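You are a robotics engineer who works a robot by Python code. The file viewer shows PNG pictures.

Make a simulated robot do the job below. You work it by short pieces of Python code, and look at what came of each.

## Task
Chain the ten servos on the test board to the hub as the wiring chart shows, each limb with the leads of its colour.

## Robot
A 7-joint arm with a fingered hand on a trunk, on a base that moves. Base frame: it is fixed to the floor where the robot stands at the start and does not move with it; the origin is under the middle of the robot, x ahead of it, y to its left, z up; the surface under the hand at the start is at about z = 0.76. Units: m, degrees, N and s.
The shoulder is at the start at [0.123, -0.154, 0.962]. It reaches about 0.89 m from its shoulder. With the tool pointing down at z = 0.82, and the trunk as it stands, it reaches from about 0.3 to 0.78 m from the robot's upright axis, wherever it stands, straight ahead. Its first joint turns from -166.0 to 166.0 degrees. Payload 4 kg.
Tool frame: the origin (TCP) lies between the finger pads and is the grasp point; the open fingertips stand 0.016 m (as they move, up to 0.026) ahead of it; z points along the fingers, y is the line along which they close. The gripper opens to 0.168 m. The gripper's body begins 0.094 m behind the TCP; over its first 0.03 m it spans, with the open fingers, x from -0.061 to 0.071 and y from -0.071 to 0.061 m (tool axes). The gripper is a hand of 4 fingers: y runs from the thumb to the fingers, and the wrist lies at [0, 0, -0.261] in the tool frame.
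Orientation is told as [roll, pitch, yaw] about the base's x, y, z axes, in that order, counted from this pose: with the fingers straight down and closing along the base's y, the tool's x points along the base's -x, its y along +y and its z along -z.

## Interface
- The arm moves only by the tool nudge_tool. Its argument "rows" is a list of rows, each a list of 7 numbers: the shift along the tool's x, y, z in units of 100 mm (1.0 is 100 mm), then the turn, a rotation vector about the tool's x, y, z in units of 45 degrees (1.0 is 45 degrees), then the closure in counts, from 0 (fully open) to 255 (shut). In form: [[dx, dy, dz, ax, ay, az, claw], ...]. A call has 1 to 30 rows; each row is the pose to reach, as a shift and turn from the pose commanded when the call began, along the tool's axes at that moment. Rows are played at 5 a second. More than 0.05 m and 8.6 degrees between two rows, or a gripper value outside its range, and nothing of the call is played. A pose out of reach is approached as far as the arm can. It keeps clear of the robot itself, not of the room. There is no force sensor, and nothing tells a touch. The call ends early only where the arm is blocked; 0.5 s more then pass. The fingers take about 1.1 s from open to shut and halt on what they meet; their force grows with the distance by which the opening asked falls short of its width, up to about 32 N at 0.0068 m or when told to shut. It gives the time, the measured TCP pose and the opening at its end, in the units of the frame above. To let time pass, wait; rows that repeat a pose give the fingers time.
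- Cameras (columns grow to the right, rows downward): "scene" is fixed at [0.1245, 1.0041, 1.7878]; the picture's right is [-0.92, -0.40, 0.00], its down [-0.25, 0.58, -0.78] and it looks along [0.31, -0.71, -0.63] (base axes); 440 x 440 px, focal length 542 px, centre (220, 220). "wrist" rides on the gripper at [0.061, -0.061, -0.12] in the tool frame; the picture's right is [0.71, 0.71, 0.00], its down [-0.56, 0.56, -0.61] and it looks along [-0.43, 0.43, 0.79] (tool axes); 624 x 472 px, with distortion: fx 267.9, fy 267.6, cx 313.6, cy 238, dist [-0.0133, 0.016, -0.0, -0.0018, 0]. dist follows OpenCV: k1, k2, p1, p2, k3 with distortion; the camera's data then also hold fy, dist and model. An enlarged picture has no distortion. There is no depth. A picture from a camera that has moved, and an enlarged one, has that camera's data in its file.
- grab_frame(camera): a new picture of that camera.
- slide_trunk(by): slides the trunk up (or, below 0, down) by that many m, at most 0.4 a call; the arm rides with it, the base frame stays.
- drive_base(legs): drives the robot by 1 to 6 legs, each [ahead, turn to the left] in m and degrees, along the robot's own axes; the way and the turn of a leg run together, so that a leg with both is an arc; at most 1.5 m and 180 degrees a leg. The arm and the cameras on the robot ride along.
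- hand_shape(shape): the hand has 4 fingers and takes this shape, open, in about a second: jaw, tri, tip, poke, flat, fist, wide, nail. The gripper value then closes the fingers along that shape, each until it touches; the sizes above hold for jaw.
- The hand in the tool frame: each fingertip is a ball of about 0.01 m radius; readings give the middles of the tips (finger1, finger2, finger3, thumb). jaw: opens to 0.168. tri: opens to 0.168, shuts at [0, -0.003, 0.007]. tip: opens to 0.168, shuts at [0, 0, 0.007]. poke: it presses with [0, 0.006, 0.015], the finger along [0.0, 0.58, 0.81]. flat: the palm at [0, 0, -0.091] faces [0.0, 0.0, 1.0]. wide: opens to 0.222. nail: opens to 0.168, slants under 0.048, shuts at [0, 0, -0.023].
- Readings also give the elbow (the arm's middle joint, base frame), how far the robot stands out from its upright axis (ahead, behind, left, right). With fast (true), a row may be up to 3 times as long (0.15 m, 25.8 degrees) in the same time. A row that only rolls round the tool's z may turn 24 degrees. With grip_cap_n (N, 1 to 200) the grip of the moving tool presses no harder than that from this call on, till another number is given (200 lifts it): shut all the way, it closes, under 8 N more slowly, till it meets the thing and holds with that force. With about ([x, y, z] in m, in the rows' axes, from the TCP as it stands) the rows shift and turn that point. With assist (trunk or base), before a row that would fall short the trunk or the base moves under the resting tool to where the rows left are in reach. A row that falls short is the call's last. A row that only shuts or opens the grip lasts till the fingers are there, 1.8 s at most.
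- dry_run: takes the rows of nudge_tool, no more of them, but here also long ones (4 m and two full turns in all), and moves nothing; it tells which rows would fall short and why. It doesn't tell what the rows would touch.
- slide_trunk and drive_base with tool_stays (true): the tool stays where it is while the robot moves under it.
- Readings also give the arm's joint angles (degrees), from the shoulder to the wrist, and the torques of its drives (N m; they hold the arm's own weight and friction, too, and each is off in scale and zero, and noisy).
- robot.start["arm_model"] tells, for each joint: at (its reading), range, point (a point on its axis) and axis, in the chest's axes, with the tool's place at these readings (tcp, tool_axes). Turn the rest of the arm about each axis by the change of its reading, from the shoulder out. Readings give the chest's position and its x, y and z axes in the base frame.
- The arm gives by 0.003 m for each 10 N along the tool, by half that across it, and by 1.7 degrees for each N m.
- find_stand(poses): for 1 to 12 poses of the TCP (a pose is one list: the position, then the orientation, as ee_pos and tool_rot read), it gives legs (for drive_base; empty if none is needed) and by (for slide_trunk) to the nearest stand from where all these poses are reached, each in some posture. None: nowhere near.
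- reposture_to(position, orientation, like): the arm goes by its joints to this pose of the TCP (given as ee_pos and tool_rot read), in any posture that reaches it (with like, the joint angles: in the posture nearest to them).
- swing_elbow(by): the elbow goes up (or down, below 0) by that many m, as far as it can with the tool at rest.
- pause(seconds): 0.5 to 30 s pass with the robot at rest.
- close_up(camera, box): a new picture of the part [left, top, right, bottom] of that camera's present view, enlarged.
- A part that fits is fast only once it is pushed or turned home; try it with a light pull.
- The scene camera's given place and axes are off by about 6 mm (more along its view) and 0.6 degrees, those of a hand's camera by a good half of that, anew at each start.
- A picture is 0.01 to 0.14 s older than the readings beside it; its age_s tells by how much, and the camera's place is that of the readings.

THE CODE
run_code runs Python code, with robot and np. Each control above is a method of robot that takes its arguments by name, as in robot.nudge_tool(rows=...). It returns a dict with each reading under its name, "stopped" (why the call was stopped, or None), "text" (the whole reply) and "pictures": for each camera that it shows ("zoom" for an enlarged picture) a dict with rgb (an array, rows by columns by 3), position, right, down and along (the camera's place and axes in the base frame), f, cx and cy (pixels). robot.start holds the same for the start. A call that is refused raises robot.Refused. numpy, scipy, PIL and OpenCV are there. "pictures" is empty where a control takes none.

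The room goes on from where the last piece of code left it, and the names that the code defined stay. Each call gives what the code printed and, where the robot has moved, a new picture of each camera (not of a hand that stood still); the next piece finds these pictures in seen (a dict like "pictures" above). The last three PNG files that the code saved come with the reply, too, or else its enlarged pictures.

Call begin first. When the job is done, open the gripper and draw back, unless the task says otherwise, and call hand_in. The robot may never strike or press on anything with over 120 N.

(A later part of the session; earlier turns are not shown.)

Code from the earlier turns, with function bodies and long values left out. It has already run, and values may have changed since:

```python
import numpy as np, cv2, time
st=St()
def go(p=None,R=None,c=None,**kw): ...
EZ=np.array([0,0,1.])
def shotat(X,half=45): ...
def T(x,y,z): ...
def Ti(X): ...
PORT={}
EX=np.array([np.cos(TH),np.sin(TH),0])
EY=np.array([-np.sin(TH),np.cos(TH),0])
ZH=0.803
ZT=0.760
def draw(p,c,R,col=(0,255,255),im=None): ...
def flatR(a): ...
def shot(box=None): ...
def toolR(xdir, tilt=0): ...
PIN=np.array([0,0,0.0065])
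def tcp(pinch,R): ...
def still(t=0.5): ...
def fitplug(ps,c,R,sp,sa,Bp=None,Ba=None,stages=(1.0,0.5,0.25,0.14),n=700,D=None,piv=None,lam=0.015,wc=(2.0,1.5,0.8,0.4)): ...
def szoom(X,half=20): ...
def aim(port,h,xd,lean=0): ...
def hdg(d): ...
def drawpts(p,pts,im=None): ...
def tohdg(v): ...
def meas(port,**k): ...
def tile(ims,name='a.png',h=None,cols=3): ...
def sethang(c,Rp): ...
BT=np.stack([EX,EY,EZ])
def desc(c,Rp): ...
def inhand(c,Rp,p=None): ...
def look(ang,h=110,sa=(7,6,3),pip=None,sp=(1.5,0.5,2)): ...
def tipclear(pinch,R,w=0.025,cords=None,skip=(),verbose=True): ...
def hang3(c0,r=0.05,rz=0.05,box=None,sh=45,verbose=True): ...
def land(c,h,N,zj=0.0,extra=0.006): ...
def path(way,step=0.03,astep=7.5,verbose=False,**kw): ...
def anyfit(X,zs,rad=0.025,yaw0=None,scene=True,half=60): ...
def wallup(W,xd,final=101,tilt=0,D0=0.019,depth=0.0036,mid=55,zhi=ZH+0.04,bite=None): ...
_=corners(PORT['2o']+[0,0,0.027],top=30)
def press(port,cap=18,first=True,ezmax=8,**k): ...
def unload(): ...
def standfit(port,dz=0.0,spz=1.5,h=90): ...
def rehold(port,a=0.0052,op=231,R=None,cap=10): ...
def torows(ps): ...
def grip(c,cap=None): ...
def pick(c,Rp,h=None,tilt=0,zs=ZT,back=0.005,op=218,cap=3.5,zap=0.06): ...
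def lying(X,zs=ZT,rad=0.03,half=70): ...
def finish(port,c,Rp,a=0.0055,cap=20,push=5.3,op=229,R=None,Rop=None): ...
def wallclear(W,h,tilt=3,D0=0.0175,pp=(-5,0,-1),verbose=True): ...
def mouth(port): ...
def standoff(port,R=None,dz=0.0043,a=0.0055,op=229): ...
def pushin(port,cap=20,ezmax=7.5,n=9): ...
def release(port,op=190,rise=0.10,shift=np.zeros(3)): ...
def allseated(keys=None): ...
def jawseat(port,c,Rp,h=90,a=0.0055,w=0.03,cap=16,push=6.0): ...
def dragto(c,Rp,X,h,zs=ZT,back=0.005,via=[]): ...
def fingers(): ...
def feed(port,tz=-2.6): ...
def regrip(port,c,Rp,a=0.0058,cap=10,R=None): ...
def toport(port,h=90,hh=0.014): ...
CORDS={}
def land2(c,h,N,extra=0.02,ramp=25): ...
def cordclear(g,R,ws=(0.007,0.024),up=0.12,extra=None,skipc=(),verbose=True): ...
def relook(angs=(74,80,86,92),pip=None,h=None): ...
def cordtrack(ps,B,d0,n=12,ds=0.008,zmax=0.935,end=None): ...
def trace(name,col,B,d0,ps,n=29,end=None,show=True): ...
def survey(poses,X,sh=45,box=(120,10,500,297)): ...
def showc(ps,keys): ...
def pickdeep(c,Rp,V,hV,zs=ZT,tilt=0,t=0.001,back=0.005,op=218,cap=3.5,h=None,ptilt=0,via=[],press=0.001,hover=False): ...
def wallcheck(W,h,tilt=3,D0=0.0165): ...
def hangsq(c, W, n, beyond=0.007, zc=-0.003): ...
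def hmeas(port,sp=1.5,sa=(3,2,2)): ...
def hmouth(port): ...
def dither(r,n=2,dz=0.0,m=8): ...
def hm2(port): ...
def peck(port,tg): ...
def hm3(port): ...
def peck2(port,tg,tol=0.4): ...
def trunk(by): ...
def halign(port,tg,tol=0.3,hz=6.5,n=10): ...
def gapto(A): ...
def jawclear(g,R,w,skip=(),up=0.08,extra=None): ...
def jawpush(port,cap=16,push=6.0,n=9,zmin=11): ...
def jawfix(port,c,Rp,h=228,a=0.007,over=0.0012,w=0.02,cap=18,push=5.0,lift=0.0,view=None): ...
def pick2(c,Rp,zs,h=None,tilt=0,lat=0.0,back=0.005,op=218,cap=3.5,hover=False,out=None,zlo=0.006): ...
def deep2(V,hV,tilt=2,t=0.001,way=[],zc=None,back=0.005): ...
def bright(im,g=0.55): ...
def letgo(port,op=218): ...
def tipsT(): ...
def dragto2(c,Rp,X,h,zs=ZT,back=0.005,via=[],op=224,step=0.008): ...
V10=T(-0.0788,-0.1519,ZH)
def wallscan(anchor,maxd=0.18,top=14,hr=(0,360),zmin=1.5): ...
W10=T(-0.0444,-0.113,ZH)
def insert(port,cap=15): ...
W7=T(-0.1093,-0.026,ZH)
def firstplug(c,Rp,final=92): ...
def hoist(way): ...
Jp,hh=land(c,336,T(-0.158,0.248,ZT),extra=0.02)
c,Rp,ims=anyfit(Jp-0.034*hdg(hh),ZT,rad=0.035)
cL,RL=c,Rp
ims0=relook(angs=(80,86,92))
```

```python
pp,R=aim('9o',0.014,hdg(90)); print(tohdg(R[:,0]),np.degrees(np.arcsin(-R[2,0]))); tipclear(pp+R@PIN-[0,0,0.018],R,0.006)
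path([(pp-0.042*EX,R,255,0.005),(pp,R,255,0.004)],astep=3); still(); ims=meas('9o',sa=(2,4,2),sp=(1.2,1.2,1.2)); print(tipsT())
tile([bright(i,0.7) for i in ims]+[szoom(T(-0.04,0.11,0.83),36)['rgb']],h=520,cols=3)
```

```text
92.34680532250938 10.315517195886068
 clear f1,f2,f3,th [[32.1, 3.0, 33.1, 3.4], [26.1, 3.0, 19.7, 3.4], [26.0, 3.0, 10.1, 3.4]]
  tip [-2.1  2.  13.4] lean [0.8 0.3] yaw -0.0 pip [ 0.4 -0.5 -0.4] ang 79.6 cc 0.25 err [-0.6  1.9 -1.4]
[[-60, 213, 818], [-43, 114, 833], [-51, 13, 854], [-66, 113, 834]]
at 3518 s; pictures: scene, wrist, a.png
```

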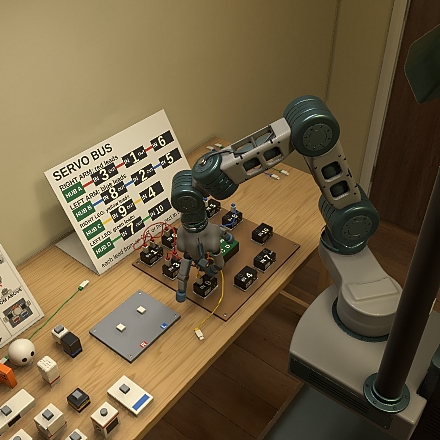

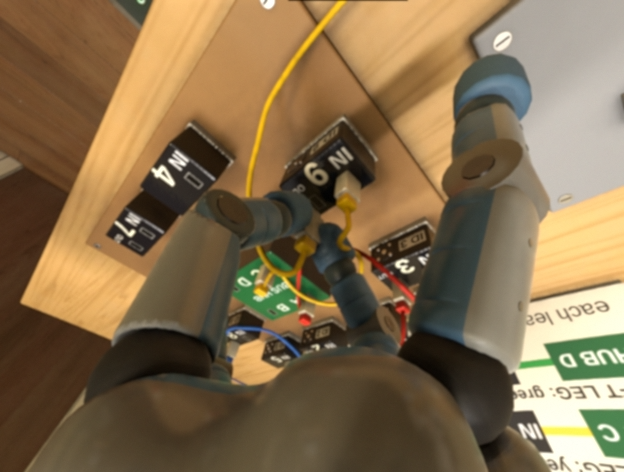

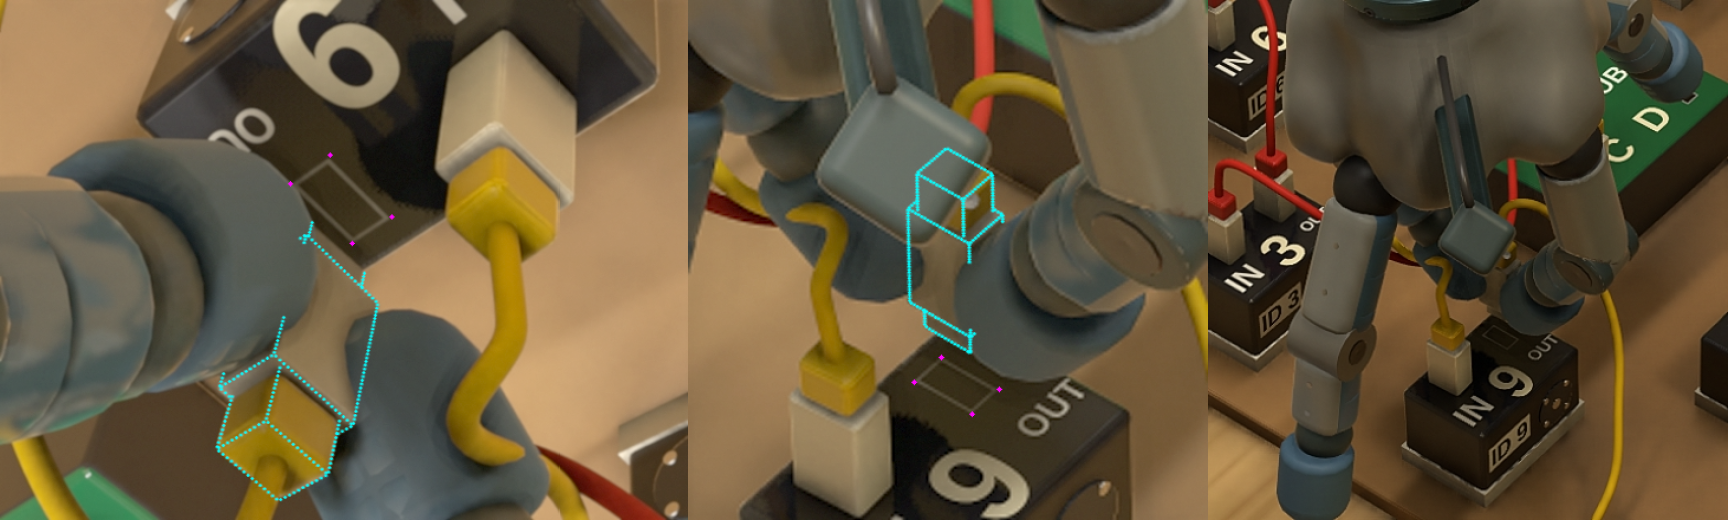

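```python
ims=insert('9o',cap=14)
tile(ims+[szoom(T(-0.04,0.11,0.83),36)['rgb']],h=520,cols=3)
```

```text
tip [-0.6 -0.1  5.3] lean [0.4 0.6] yaw -0.0 pip [ 0.3 -0.5 -0.4] ang 79.2 cc 0.18 err [-2.   1.2 -0.2]
  tip [1.  0.2 1.4] lean [0.8 0.5] yaw -0.3 pip [ 0.2 -0.4 -0.3] ang 79.3 cc 0.18 err [0.3 1.  0.2]
  tip [0.4 0.2 1.4] lean [1.2 2.2] yaw 0.0 pip [ 0.2 -0.4 -0.3] ang 77.7 cc 0.26 err [-1.1  2.1  0.4]
  feed [(0.2, 0.6), (-1.0, 0.8), (-1.7, 1.5), (-3.1, 1.5)] w 0.0056
  tip [ 0.6  0.  -2.8] lean [1.2 4.9] yaw -0.5 pip [0.6 0.8 0.2] ang 75.0 cc 0.13 err [-1.1 -0.1  1.5]
  ez 2.1 hp 12.0 tip [ 0.3 -0.  -2.8] lean [1.8 2.3] yaw -0.5 w 0.006
  ez 3.2 hp 11.3 tip [ 0.1  0.3 -3.4] lean [1.3 0.1] yaw -0.9 w 0.0064
  ez 4.9 hp 11.2 tip [ 0.1  0.3 -3.6] lean [1.  0.5] yaw -0.6 w 0.0066
  ez 6.5 hp 11.0 tip [ 0.2  0.2 -3.7] lean [1.2 0.3] yaw -0.7 w 0.007
  ez 8.1 hp 10.8 tip [ 0.3  0.1 -3.8] lean [0.8 0.4] yaw -1.0 w 0.0077
{'pip': array([ 2.4, -0.1,  0.2]), 'ang': 79.5, 'skew': array([2.3, 2.9]), 'down': 89.1}
at 3532 s; pictures: scene, wrist, a.png
```

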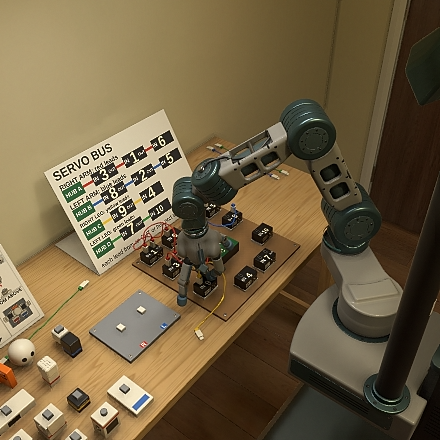

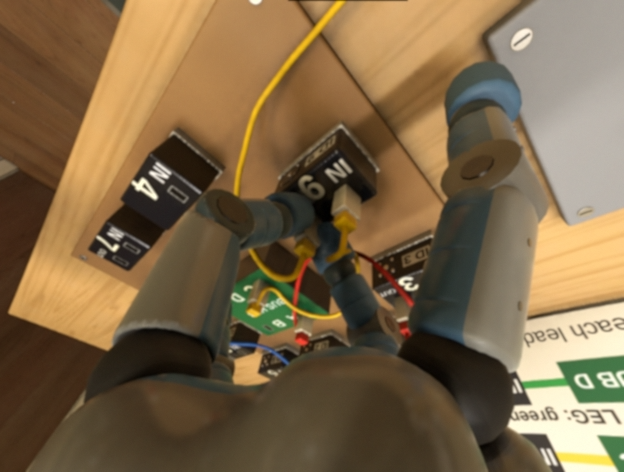

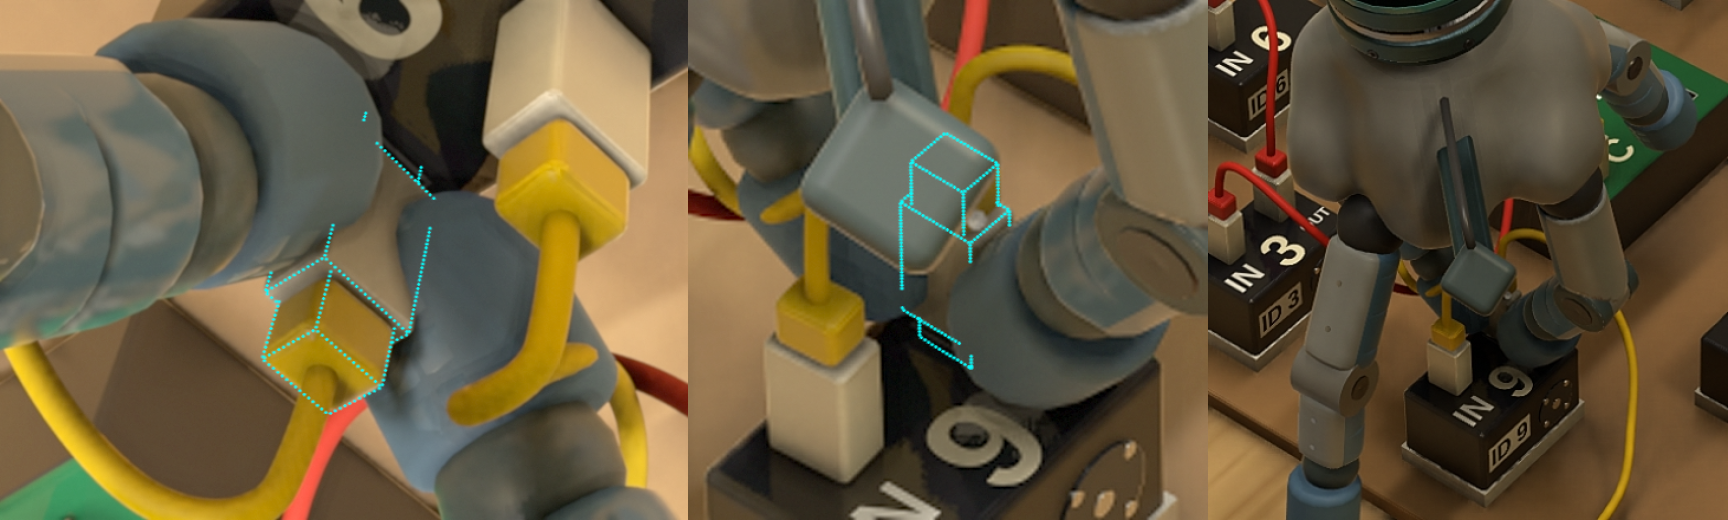

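```python
unload(); go(st.cp+[0,0,0.0005]); grip(255,cap=5)
R=toolR(hdg(91),3)
c,Rp,ims=standoff('9o',R=R,dz=0.0032,a=0.0065,op=232); print(tipsT())
tile([bright(i,0.7) for i in ims]+[szoom(T(-0.04,0.11,0.83),36)['rgb']],h=520,cols=3)
```

```text
stand tip [ 1.  -0.5 -3.6] rot [-2.   1.1 -1.6] fit 1.27 0.61
[[-56, 235, 835], [-36, 111, 821], [-51, -13, 847], [-70, 111, 822]]
at 3538 s; pictures: scene, wrist, a.png
```

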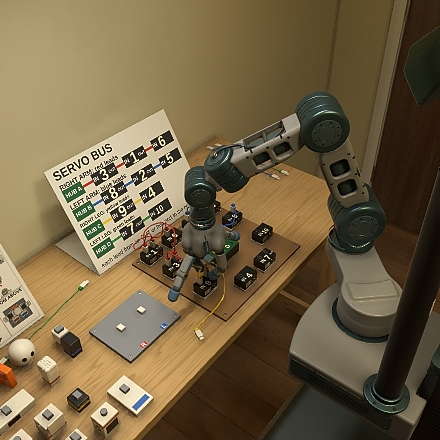

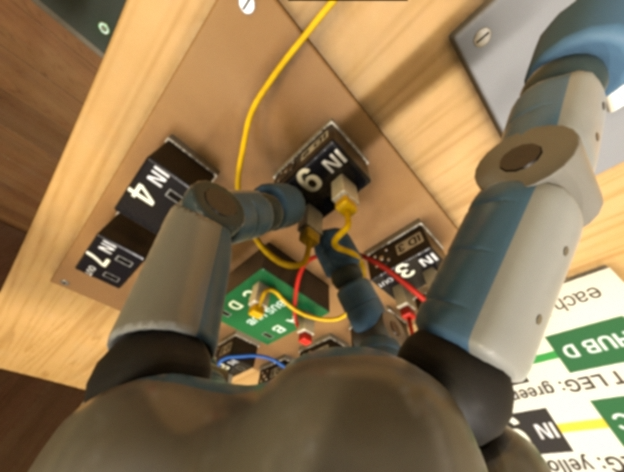

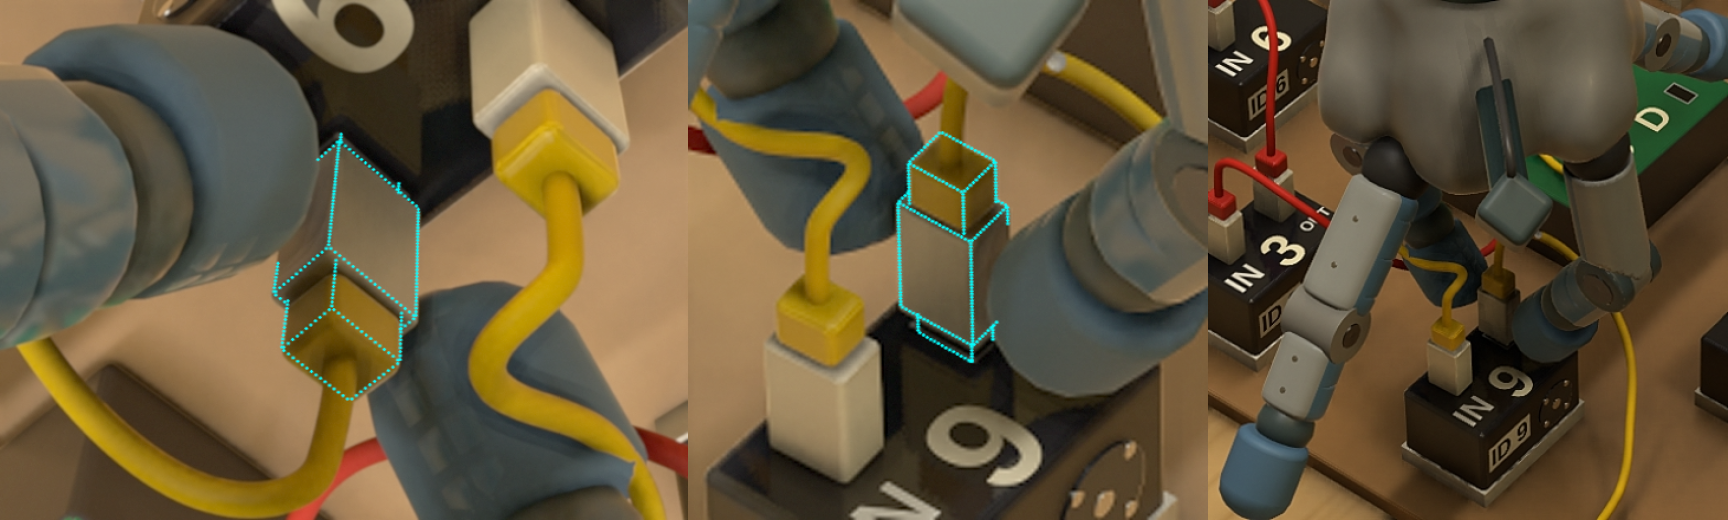

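```python
regrip('9o',c,Rp,a=0.0062,cap=8)
c,Rp,ims=pushin('9o',cap=16); print(inhand(c,Rp),tipsT())
tile([bright(i,0.7) for i in ims]+[szoom(T(-0.04,0.11,0.83),36)['rgb']],h=520,cols=3)
```

```text
regrip w 0.0043 {'pip': array([-6.3,  1. ,  1.2]), 'ang': 88.3, 'skew': array([ 1.4, -1.1]), 'down': 88.0}
  ez 0.6 hp 18.9 tip [-0.2 -0.1 -4.4] lean [-1.9  1. ] yaw -2.8 w 0.0051
  ez 1.9 hp 18.4 tip [ 0.2 -0.8 -4.3] lean [-0.9  0.8] yaw -4.7 w 0.005
  ez 3.2 hp 17.9 tip [-0.  -0.5 -4.8] lean [-2.3  0.3] yaw -2.6 w 0.0053
  ez 3.7 hp 16.6 tip [ 0.2 -0.4 -6.6] lean [-1.5  0.6] yaw -2.8 w 0.0053
  ez 3.0 hp 14.1 tip [ 0.1 -0.7 -7.6] lean [-1.1 -0.6] yaw -1.6 w 0.0053
  ez 3.6 hp 12.9 tip [ 0.7 -0.2 -7.3] lean [ 0.3 -2. ] yaw -0.2 w 0.0057
  ez 5.1 hp 12.6 tip [ 0.5  0.1 -7.1] lean [ 0.4 -1.1] yaw -0.3 w 0.0059
{'pip': array([-2.8, -0.3,  0.5]), 'ang': 88.3, 'skew': array([0.1, 1.2]), 'down': 88.9} [[-56, 211, 812], [-39, 112, 816], [-52, 15, 822], [-66, 113, 816]]
at 3549 s; pictures: scene, wrist, a.png
```

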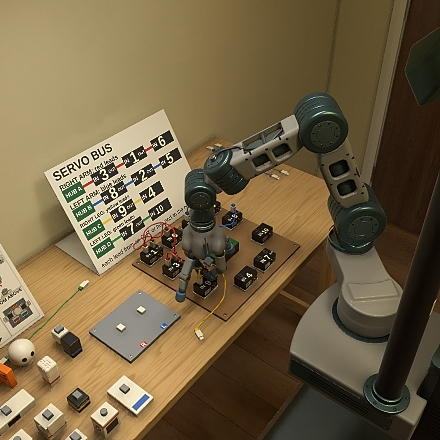

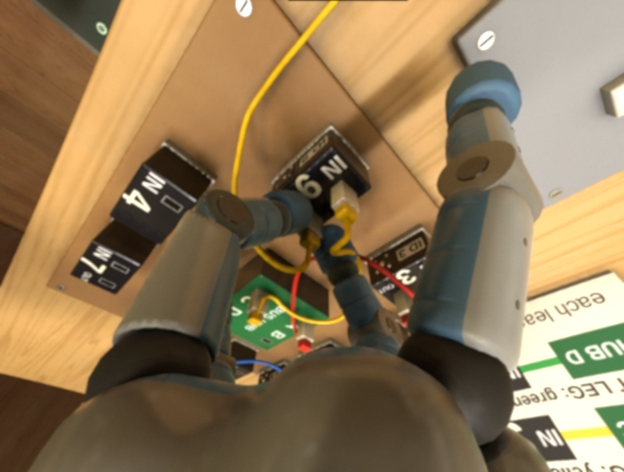

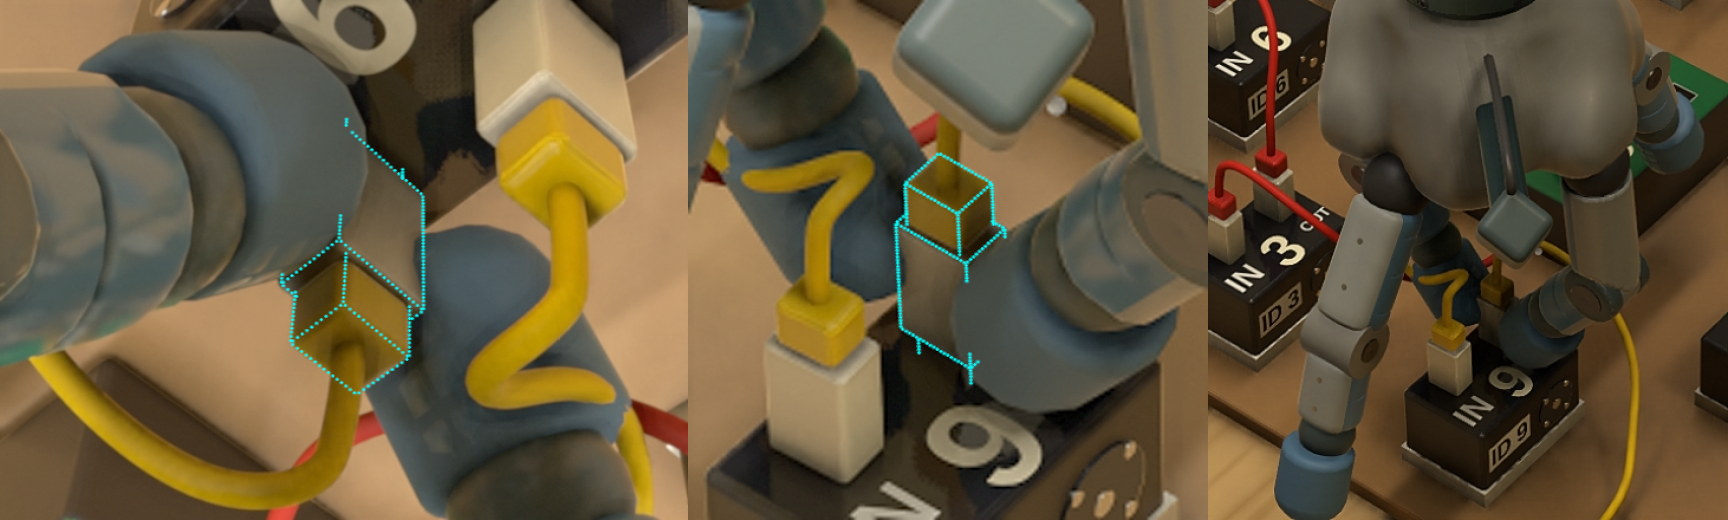

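```python
letgo('9o',230); out=[]
for k in range(3):
    go(st.cp+[0,0,0.010]-0.001*EY,step=0.003); still(); out.append(szoom(T(-0.045,0.11,0.835),26)['rgb'])
tile(out+[shot([200,150,450,339])['rgb']],h=450,cols=4)
```

```text
at 3560 s; pictures: scene, wrist, a.png
```

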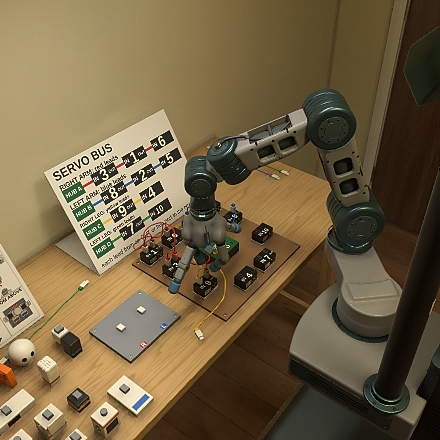

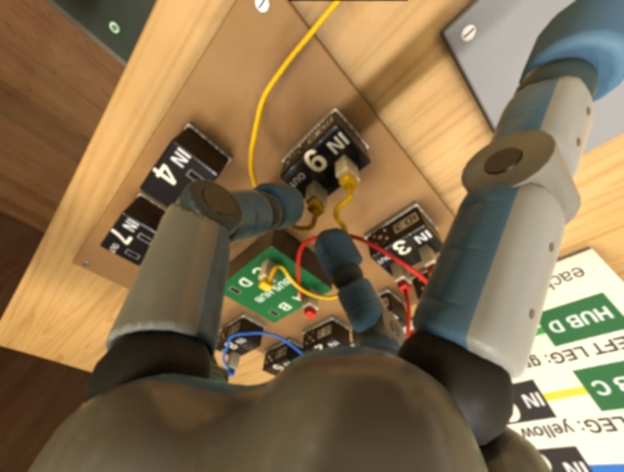

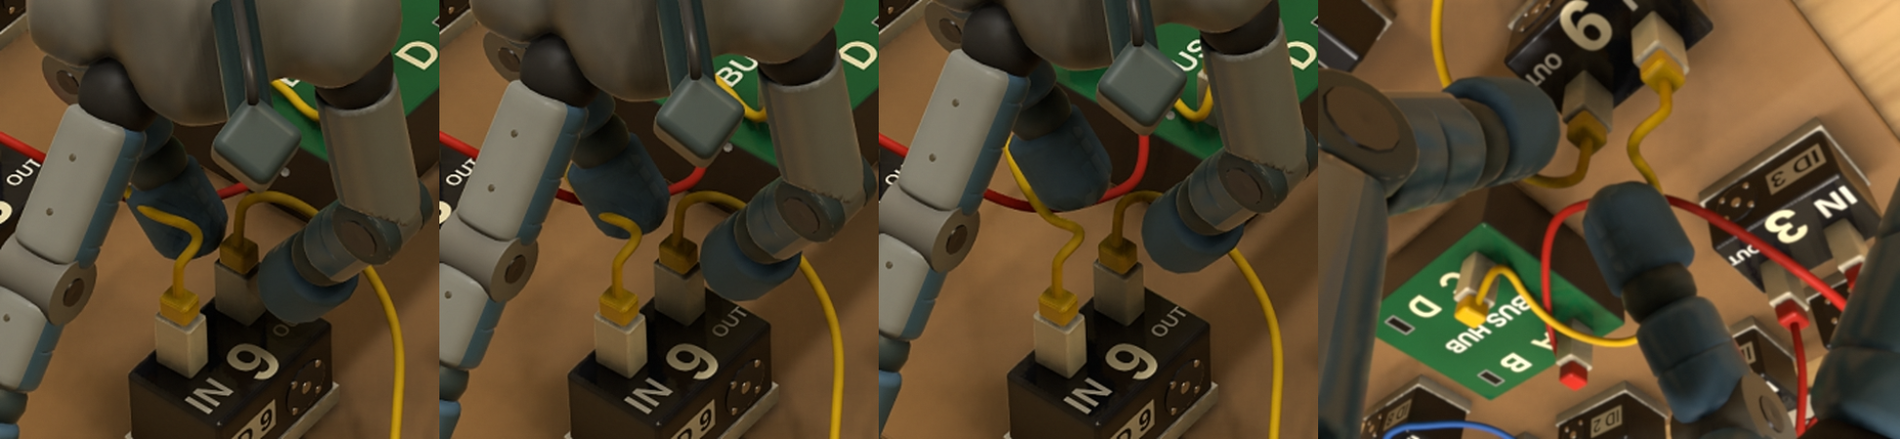

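```python
go(st.cp+[0,0,0.05],step=0.012)
go(T(-0.11,0.20,0.91),toolR(hdg(160)),210,step=0.015); still()
c,Rp,ims=lying(cL,ZT,0.03); cL,RL=c,Rp
g=c-0.005*Rp[:,0]; g[2]=ZT+0.0103; R=toolR(Rp[:,0]); tipclear(g,R,0.024); cordclear(g,R)
V7=T(-0.1093,-0.0155,ZH)
for h in (220,225,230):
  for t in (6,10):
    R=toolR(hdg(h),t); print(h,t,tipclear(V7+[0,0,0.002],R,0.008,verbose=False)[1:].min(0),end=''); cordclear(V7+[0,0,0.002],R,ws=(0.007,0.007))
wallcheck(W7,181,12,0.015)
tile(ims+[shot()['rgb'],szoom(T(-0.09,0.16,0.82),50)['rgb']],h=450,cols=3)
```

```text
plug at [-0.1349  0.2392  0.764 ] heading in table frame 156.1 fit 0.73 1.75 0.85
 clear f1,f2,f3,th [[47.3, 0.1, 15.4, 0.1], [32.5, 0.1, 9.6, 0.1], [18.3, 0.1, 1.6, 0.1]]
  cords f1,f2,f3,th,palm {}
220 6 [25.   0.4  2.9 -1. ]  cords f1,f2,f3,th,palm {'R1': [176, 104, 0, 104, 130], 'Y1': [154, 86, 2, 81, 111]}
220 10 [19.4  0.4  2.5 -1. ]  cords f1,f2,f3,th,palm {'R1': [180, 104, 7, 104, 136], 'Y1': [158, 86, 3, 81, 117]}
225 6 [21.5 -0.4  5.6 -0.1]  cords f1,f2,f3,th,palm {'R1': [176, 106, -1, 102, 130], 'Y1': [153, 87, 10, 79, 111]}
225 10 [15.8 -0.4 10.4 -0.1]  cords f1,f2,f3,th,palm {'R1': [180, 106, 6, 103, 136], 'Y1': [157, 87, 11, 80, 117]}
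230 6 [18.5 -1.3 10.6  0.7]  cords f1,f2,f3,th,palm {'R1': [176, 107, 0, 101, 130], 'Y1': [152, 88, 7, 77, 111]}
230 10 [12.2 -1.3 15.3  0.7]  cords f1,f2,f3,th,palm {'R1': [180, 107, 6, 101, 136], 'Y1': [156, 88, 12, 78, 116]}
 wall [-0.1093 -0.026 ] 181 12 [2.9 6.6 4.4 6.6] cords 24
at 3565 s; pictures: scene, wrist, a.png
```

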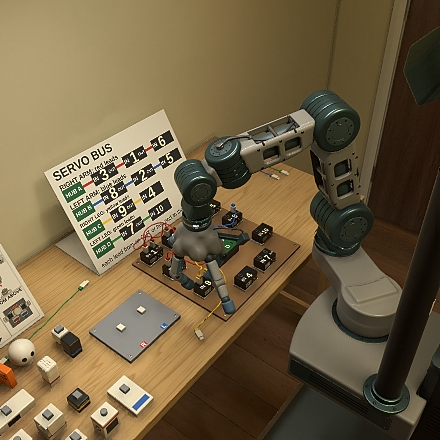

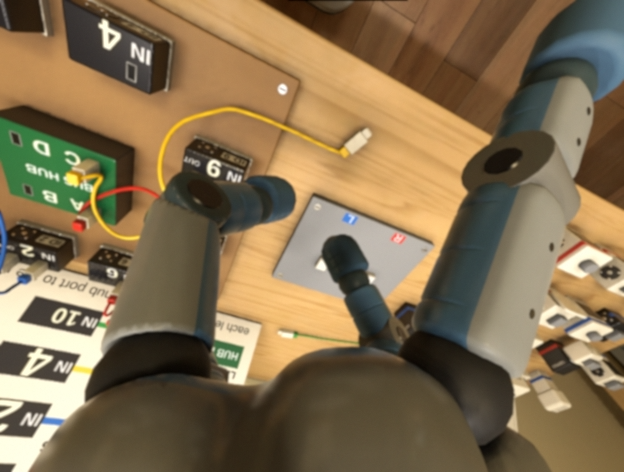

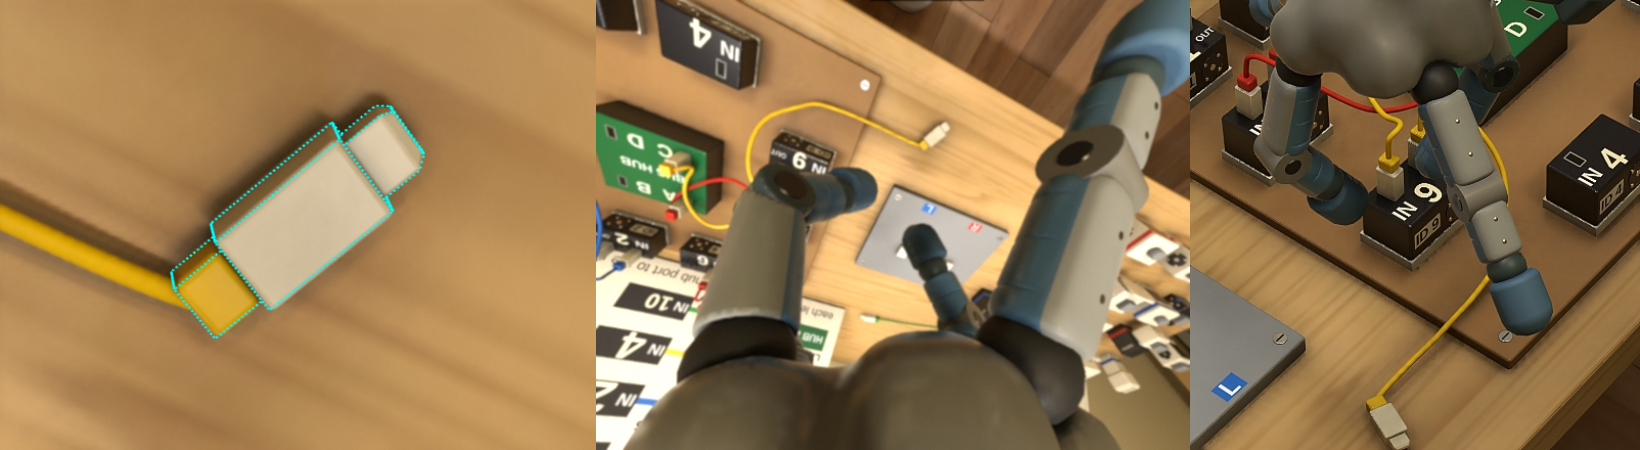

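```python
g,R=pick2(cL,RL,ZT,back=0.006)
path([(st.cp+[0,0,0.004],None,255,0.003),(T(-0.135,0.225,0.83),None,255,0.007),(T(-0.145,0.20,0.895),None,255,0.009),(T(-0.16,0.06,0.895),toolR(hdg(190),4),255,0.009),(T(-0.13,-0.035,0.885),toolR(hdg(225),10),255,0.008),(T(-0.1093,-0.0155,0.85),None,255,0.005)],astep=4); still(); print(st.w,tipsT())
g=st.p+st.R@PIN
tile([shotat(g-[0,0,0.01],80)['rgb'],szoom(T(-0.08,0.05,0.83),45)['rgb']],h=520,cols=2)
```

```text
pick err [-0.1 -0.   0.1] w 0.0233 [[17.0, 5.0], [-17.6, 4.7]]
 w 0.0209
Traceback (most recent call last):
  File "code430", line 1, in <module>
    g,R=pick2(cL,RL,ZT,back=0.006)
        ~~~~~^^^^^^^^^^^^^^^^^^^^^
  File "code382", line 14, in pick2
    assert 0.0012<st.w<0.013 and abs(st.tips[[1,3],1].mean())<0.003,'grip failed'
           ^^^^^^^^^^^^^^^^^^^^^^^^^^^^^^^^^^^^^^^^^^^^^^^^^^^^^^^^
AssertionError: grip failed
at 3575 s; pictures: scene, wrist
```

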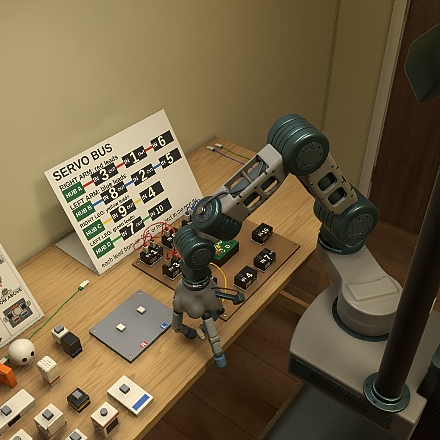

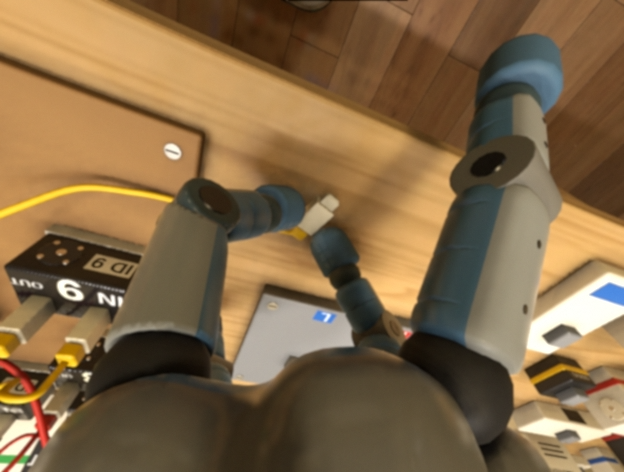

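```python
for k in range(5):
    go(st.cp+[0,0,0.0006]); still(0.5); print(st.w,np.round(st.tips[[1,3],1:]*1000,1).tolist(),np.round((st.p[2]-ZT)*1000,1))
    if st.w<0.0115: break
tile([shotat(st.p+st.R@PIN,45)['rgb']],h=450)
```

```text
0.0121 [[13.5, 5.3], [-15.9, 7.3]] 18.6
0.0121 [[13.4, 6.2], [-15.1, 6.0]] 17.0
0.0119 [[13.4, 6.2], [-15.1, 6.0]] 17.3
0.0119 [[13.4, 6.2], [-15.1, 6.0]] 19.7
0.0119 [[13.4, 6.2], [-15.1, 6.0]] 19.7
at 3581 s; pictures: scene, wrist, a.png
```

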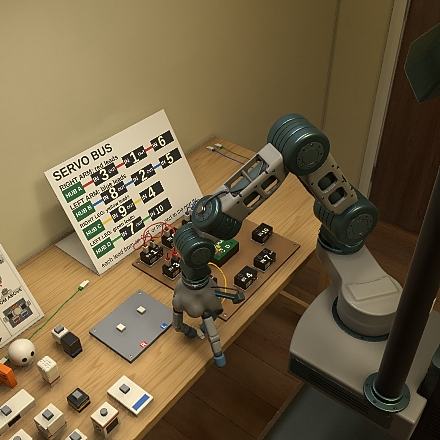

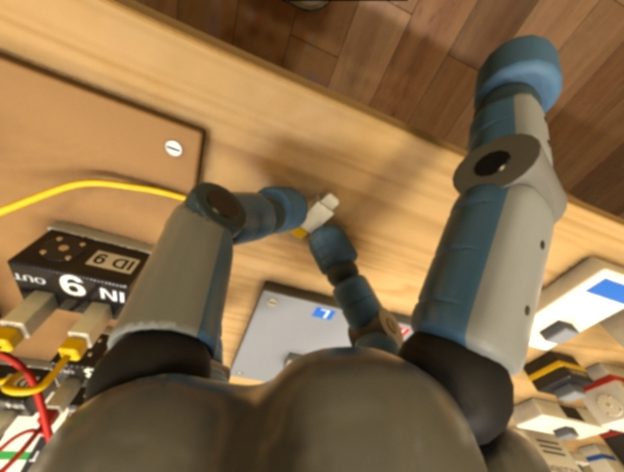

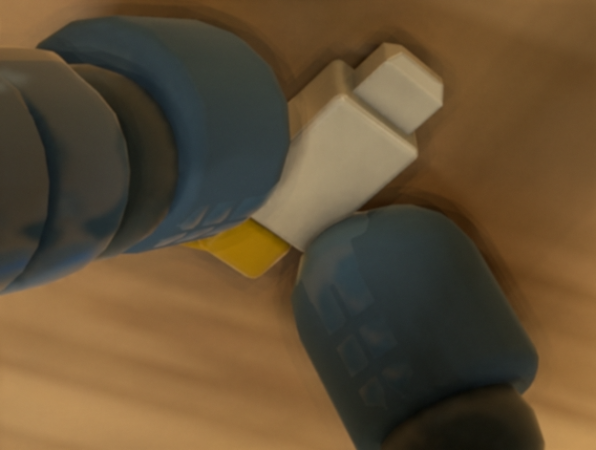

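```python
st.d=dict(pip=np.array([-6,0,6.0]),ang=0)
path([(st.cp+[0,0,0.004],None,255,0.003),(T(-0.135,0.225,0.83),None,255,0.007)]); print(st.w); assert st.w>0.004
path([(T(-0.145,0.20,0.895),None,255,0.009),(T(-0.16,0.06,0.895),toolR(hdg(190),4),255,0.009),(T(-0.13,-0.035,0.885),toolR(hdg(225),10),255,0.008),(T(-0.1093,-0.0155,0.85),None,255,0.005)],astep=4); still(); print(st.w,tipsT())
g=st.p+st.R@PIN
tile([shotat(g-[0,0,0.01],80)['rgb'],szoom(T(-0.08,0.05,0.83),45)['rgb']],h=520,cols=2)
```

```text
0.0126
  JOINTS [  62.   -84.7   -9.6  139.9   -4.7   40.3 -108.4]
0.0 [[-190, -94, 833], [-115, -9, 842], [-32, 64, 874], [-104, -20, 843]]
at 3594 s; pictures: scene, wrist, a.png
```

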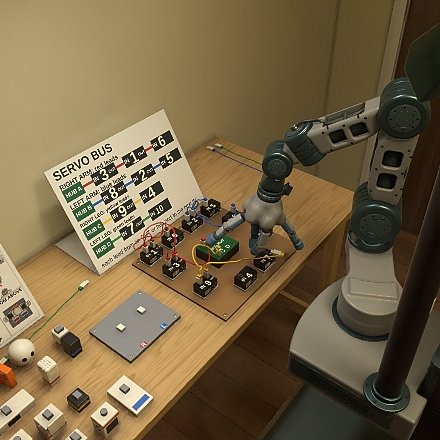

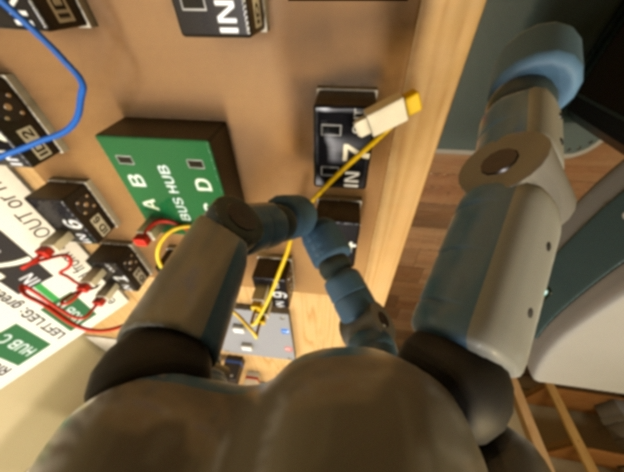

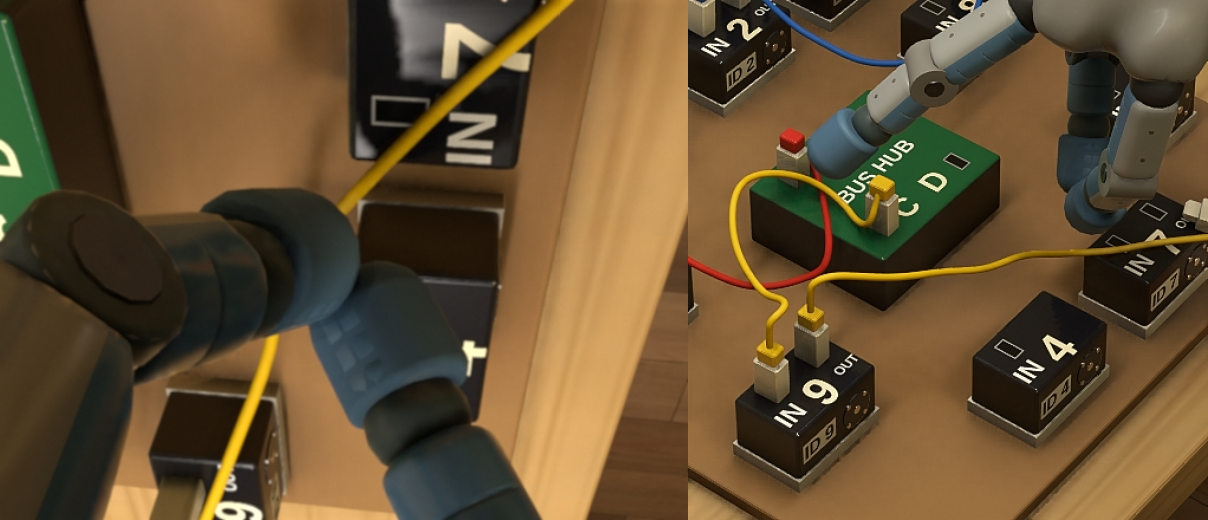

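```python
go(st.cp+[0,0,0.06],step=0.01); grip(205)
ps=survey([(T(-0.12,-0.02,0.90),205),(T(-0.13,-0.05,0.90),150)],T(-0.12,0.0,0.82),40,box=(100,0,520,318))
X=T(-0.148,-0.055,0.81); w=shotat(X,50); z=szoom(X,16)
best=None
for h in (10,25,40):
    c,Rp,s_,x=fitplug([w,z],X,flatR(hdg(h)),[6,6,3],[12,12,12],stages=(2.0,1.0,0.5,0.25,0.14),n=600)
    if best is None or s_+st.cc>best[0]: best=(s_+st.cc,c,Rp)
_,c,Rp=best; desc(c,Rp); print(_)
tile([draw(w,c,Rp),draw(z,c,Rp),ps[0]['rgb'],ps[-1]['rgb']],h=450,cols=2)
```

```text
Traceback (most recent call last):
  File "code433", line 6, in <module>
    c,Rp,s_,x=fitplug([w,z],X,flatR(hdg(h)),[6,6,3],[12,12,12],stages=(2.0,1.0,0.5,0.25,0.14),n=600)
              ~~~~~~~^^^^^^^^^^^^^^^^^^^^^^^^^^^^^^^^^^^^^^^^^^^^^^^^^^^^^^^^^^^^^^^^^^^^^^^^^^^^^^^
  File "code28", line 48, in fitplug
    sc_=sum(a for a,b in e)/sum(b for a,b in e); cc=sum(a for a,b in f)/sum(b for a,b in f); tot=sc_+wc[si]*cc-lam*((x/s0)**2).sum(1)
                                                                                                     ~~^^^^
IndexError: tuple index out of range
at 3601 s; pictures: scene, wrist, 5010_zoom.png, 5011_zoom.png, 5012_zoom.png
```

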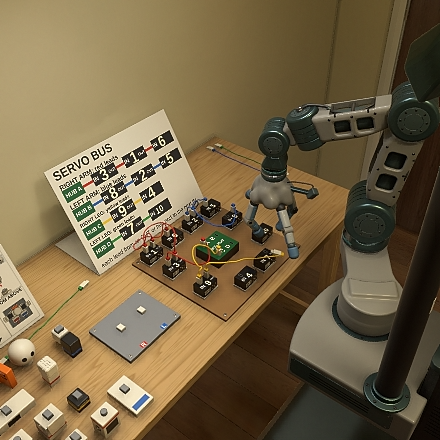

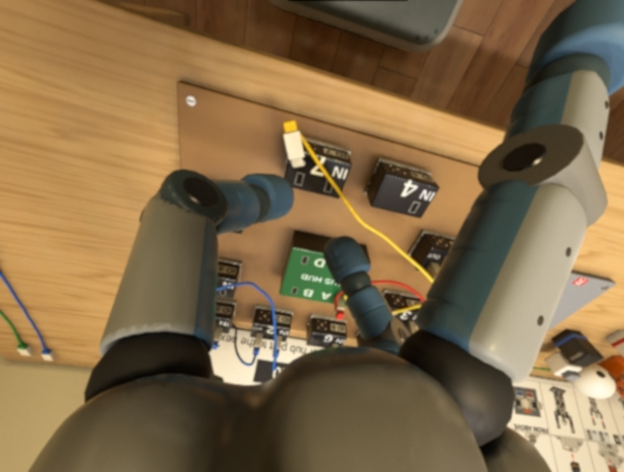

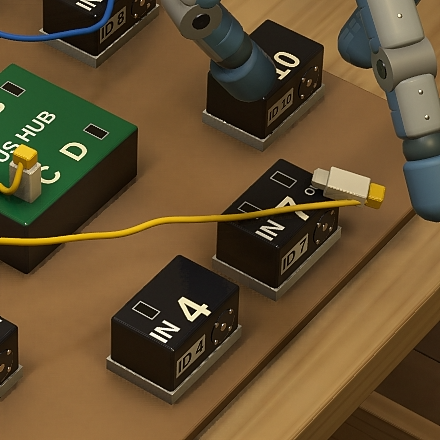

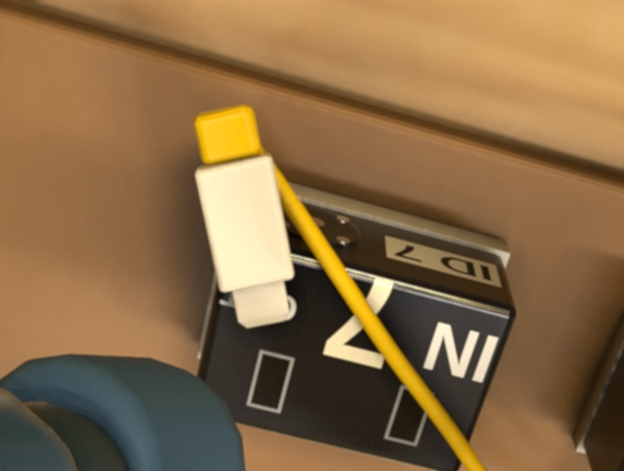

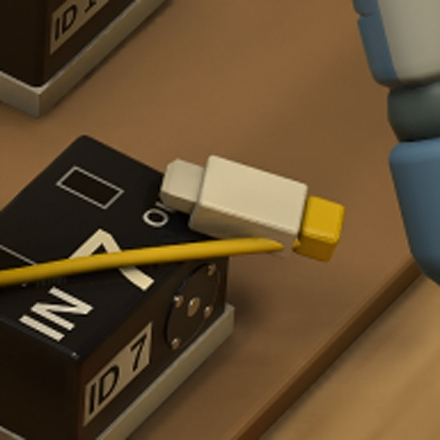

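```python
X=T(-0.149,-0.064,0.808); w=shotat(X,36); z=szoom(X,14); best=None
for h in (15,30):
    c,Rp,s_,x=fitplug([w,z],X,flatR(hdg(h)),[4,4,3],[12,12,10],stages=(1.5,0.8,0.4,0.16),n=600)
    if best is None or s_+st.cc>best[0]: best=(s_+st.cc,c,Rp)
_,c,Rp=best; desc(c,Rp); print(_); cL,RL=c,Rp
Y2=trace('Y2','yellow',PORT['9o']+[0,0,0.027],EZ,ps,n=30,end=c-0.014*Rp[:,0]); CORDS.pop('Y2')
print(np.linalg.norm(c-0.014*Rp[:,0]-PORT['9o']-[0,0,0.027]))
tile([draw(w,c,Rp),draw(z,c,Rp),drawpts(ps[0],Y2),drawpts(ps[-1],Y2)],h=450,cols=2); allseated(['9o','9i']); None
```

```text
plug [-0.1473 -0.0663  0.8066] hdg 25.1 slope -11.6 width elev -6.8 normal elev 76.4
2.7896480547444895
Y2 1.13 [[-54, 112, 830], [-58, 102, 851], [-69, 87, 842], [-76, 68, 830], [-84, 46, 824], [-90, 25, 814], [-99, 4, 809], [-113, -15, 805], [-128, -34, 803], [-144, -52, 803], [-160, -69, 804]]
0.21365906228823642
9o seat dz -0.1 tilt [-0.7 -0.3  0.3] fit 1.17 0.77
9i seat dz -0.2 tilt [-2.3 -1.1  0.5] fit 1.43 0.79
at 3601 s; pictures: a.png
```

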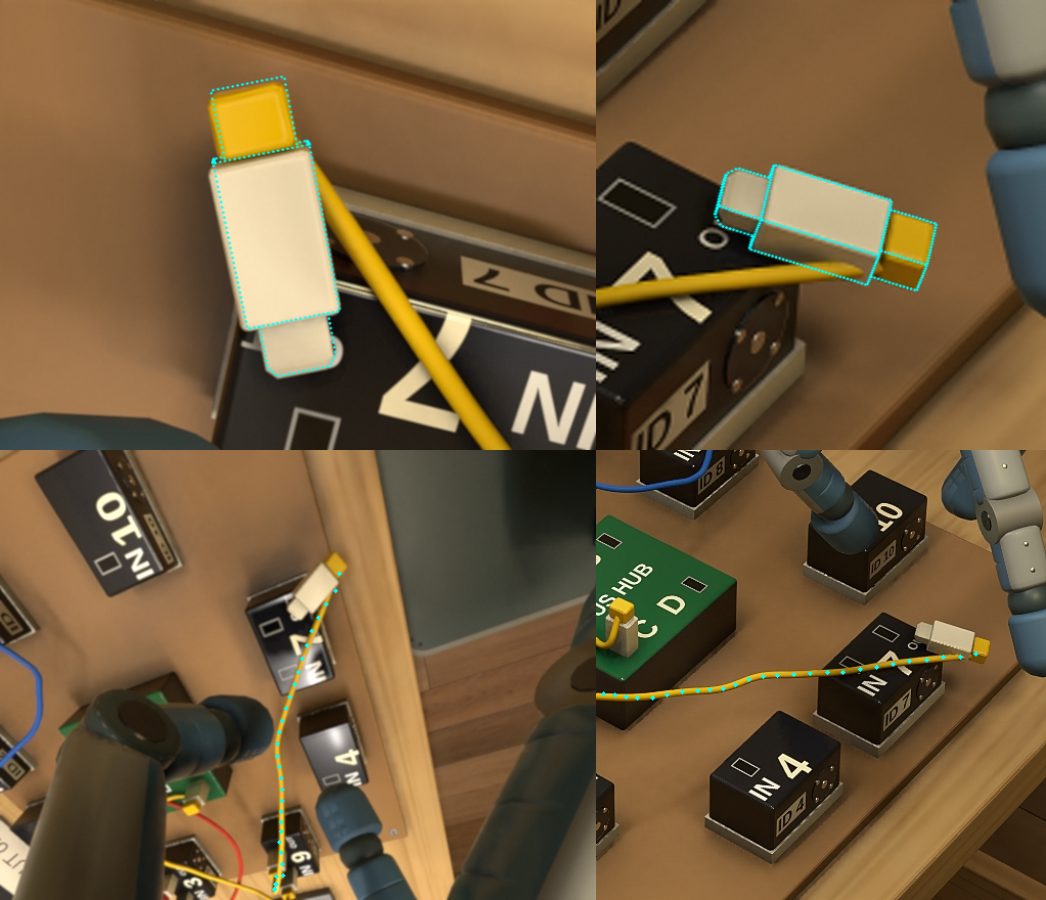

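```python
R=toolR(hdg(25),-10); g=cL-0.0052*RL[:,0]; tipclear(g,R,0.024); cordclear(g,R,extra=Y2)
go(np.r_[tcp(g,R)[:2],0.91],toolR(hdg(90)),218,step=0.02); go(None,R); go(tcp(g+[0,0,0.035],R),R,218,step=0.012); still()
w=shotat(cL,36); c,Rp,s_,x=fitplug([w,szoom(cL,14)],cL,RL,[1.5,1.5,1],[4,4,3]); desc(c,Rp); g=c-0.0052*Rp[:,0]
path([(tcp(g+[0,0,0.012],R),R,218,0.005),(tcp(g+[0,0,0.0005],R),R,218,0.003)]); still(); e=st.p-st.cp; go(st.cp-0.6*e); still(); a=shotat(g,45)
grip(255,cap=4); still(0.6); print(st.w,np.round(st.tips[[1,3],1:]*1000,1).tolist()); b=shotat(g,45); sethang(c,Rp)
tile([draw(w,c,Rp),a['rgb'],b['rgb'],szoom(g,16)['rgb']],h=450,cols=2)
```

```text
clear f1,f2,f3,th [[32.3, 9.6, 73.0, 7.5], [24.5, 9.6, 58.4, 7.5], [23.2, 9.6, 44.6, 7.5]]
  cords f1,f2,f3,th,palm {'own': [36, 8, 79, -6, 90]}
  JOINTS [ 72.4 -91.4 -24.2 139.3  -1.6  54.8  85.8]
 plug [-0.147  -0.067   0.8056] hdg 26.8 slope -12.9 width elev -8.2 normal elev 74.6
  JOINTS [  89.9 -106.7    0.2  139.3   -1.5   30.5   83.1]
0.005 [[15.8, 8.1], [-11.5, 6.9]]
at 3613 s; pictures: scene, wrist, a.png
```

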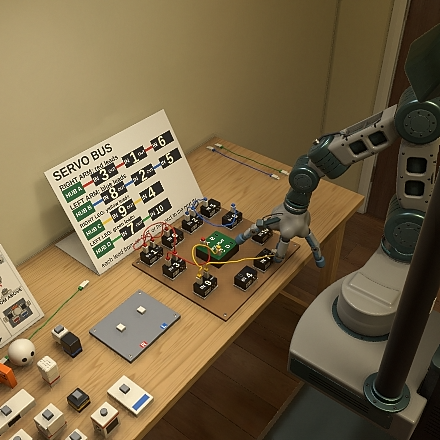

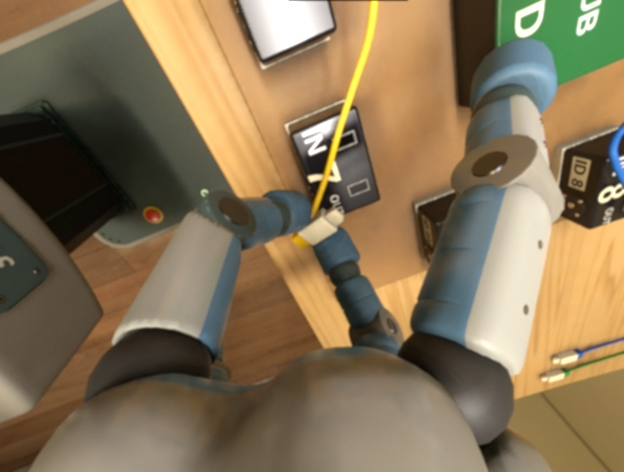

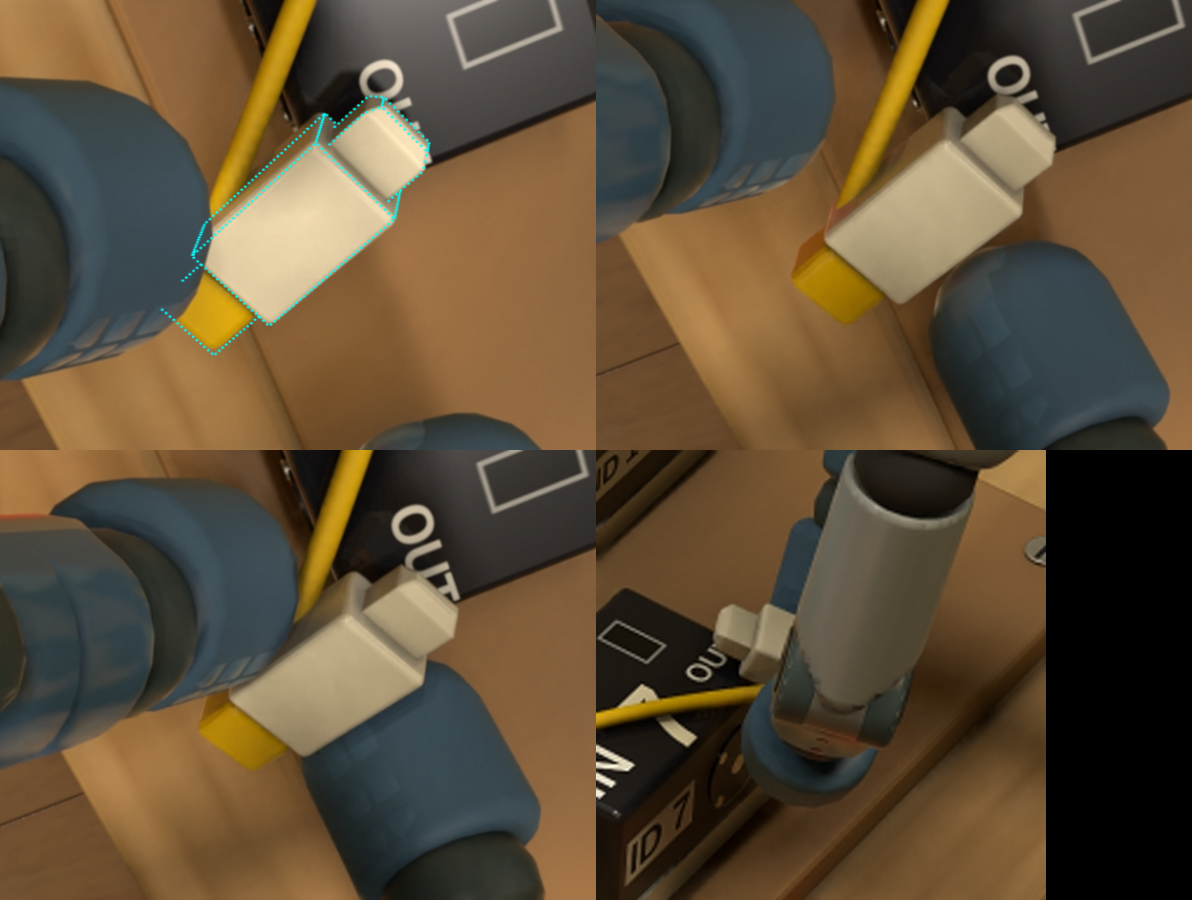

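```python
path([(st.cp+[0,0,0.012]+0.006*hdg(60),None,255,0.004),(T(-0.135,-0.035,0.85),None,255,0.006)]); still(); print(st.w)
st.d=dict(pip=np.array([-4.5,0,-1.5]),ang=-10)
ims=look(-12,None,sp=(2,0.6,2.5),sa=(8,14,4))
tile(ims+[szoom(T(-0.10,0.02,0.83),40)['rgb']],h=480,cols=3)
```

```text
0.0047
fit 1.76 0.92 {'pip': array([-5.3,  0.8, -1.1]), 'ang': -9.0, 'skew': array([-1.5, -1.1]), 'down': -18.9} w 0.0047
at 3616 s; pictures: scene, wrist, a.png
```

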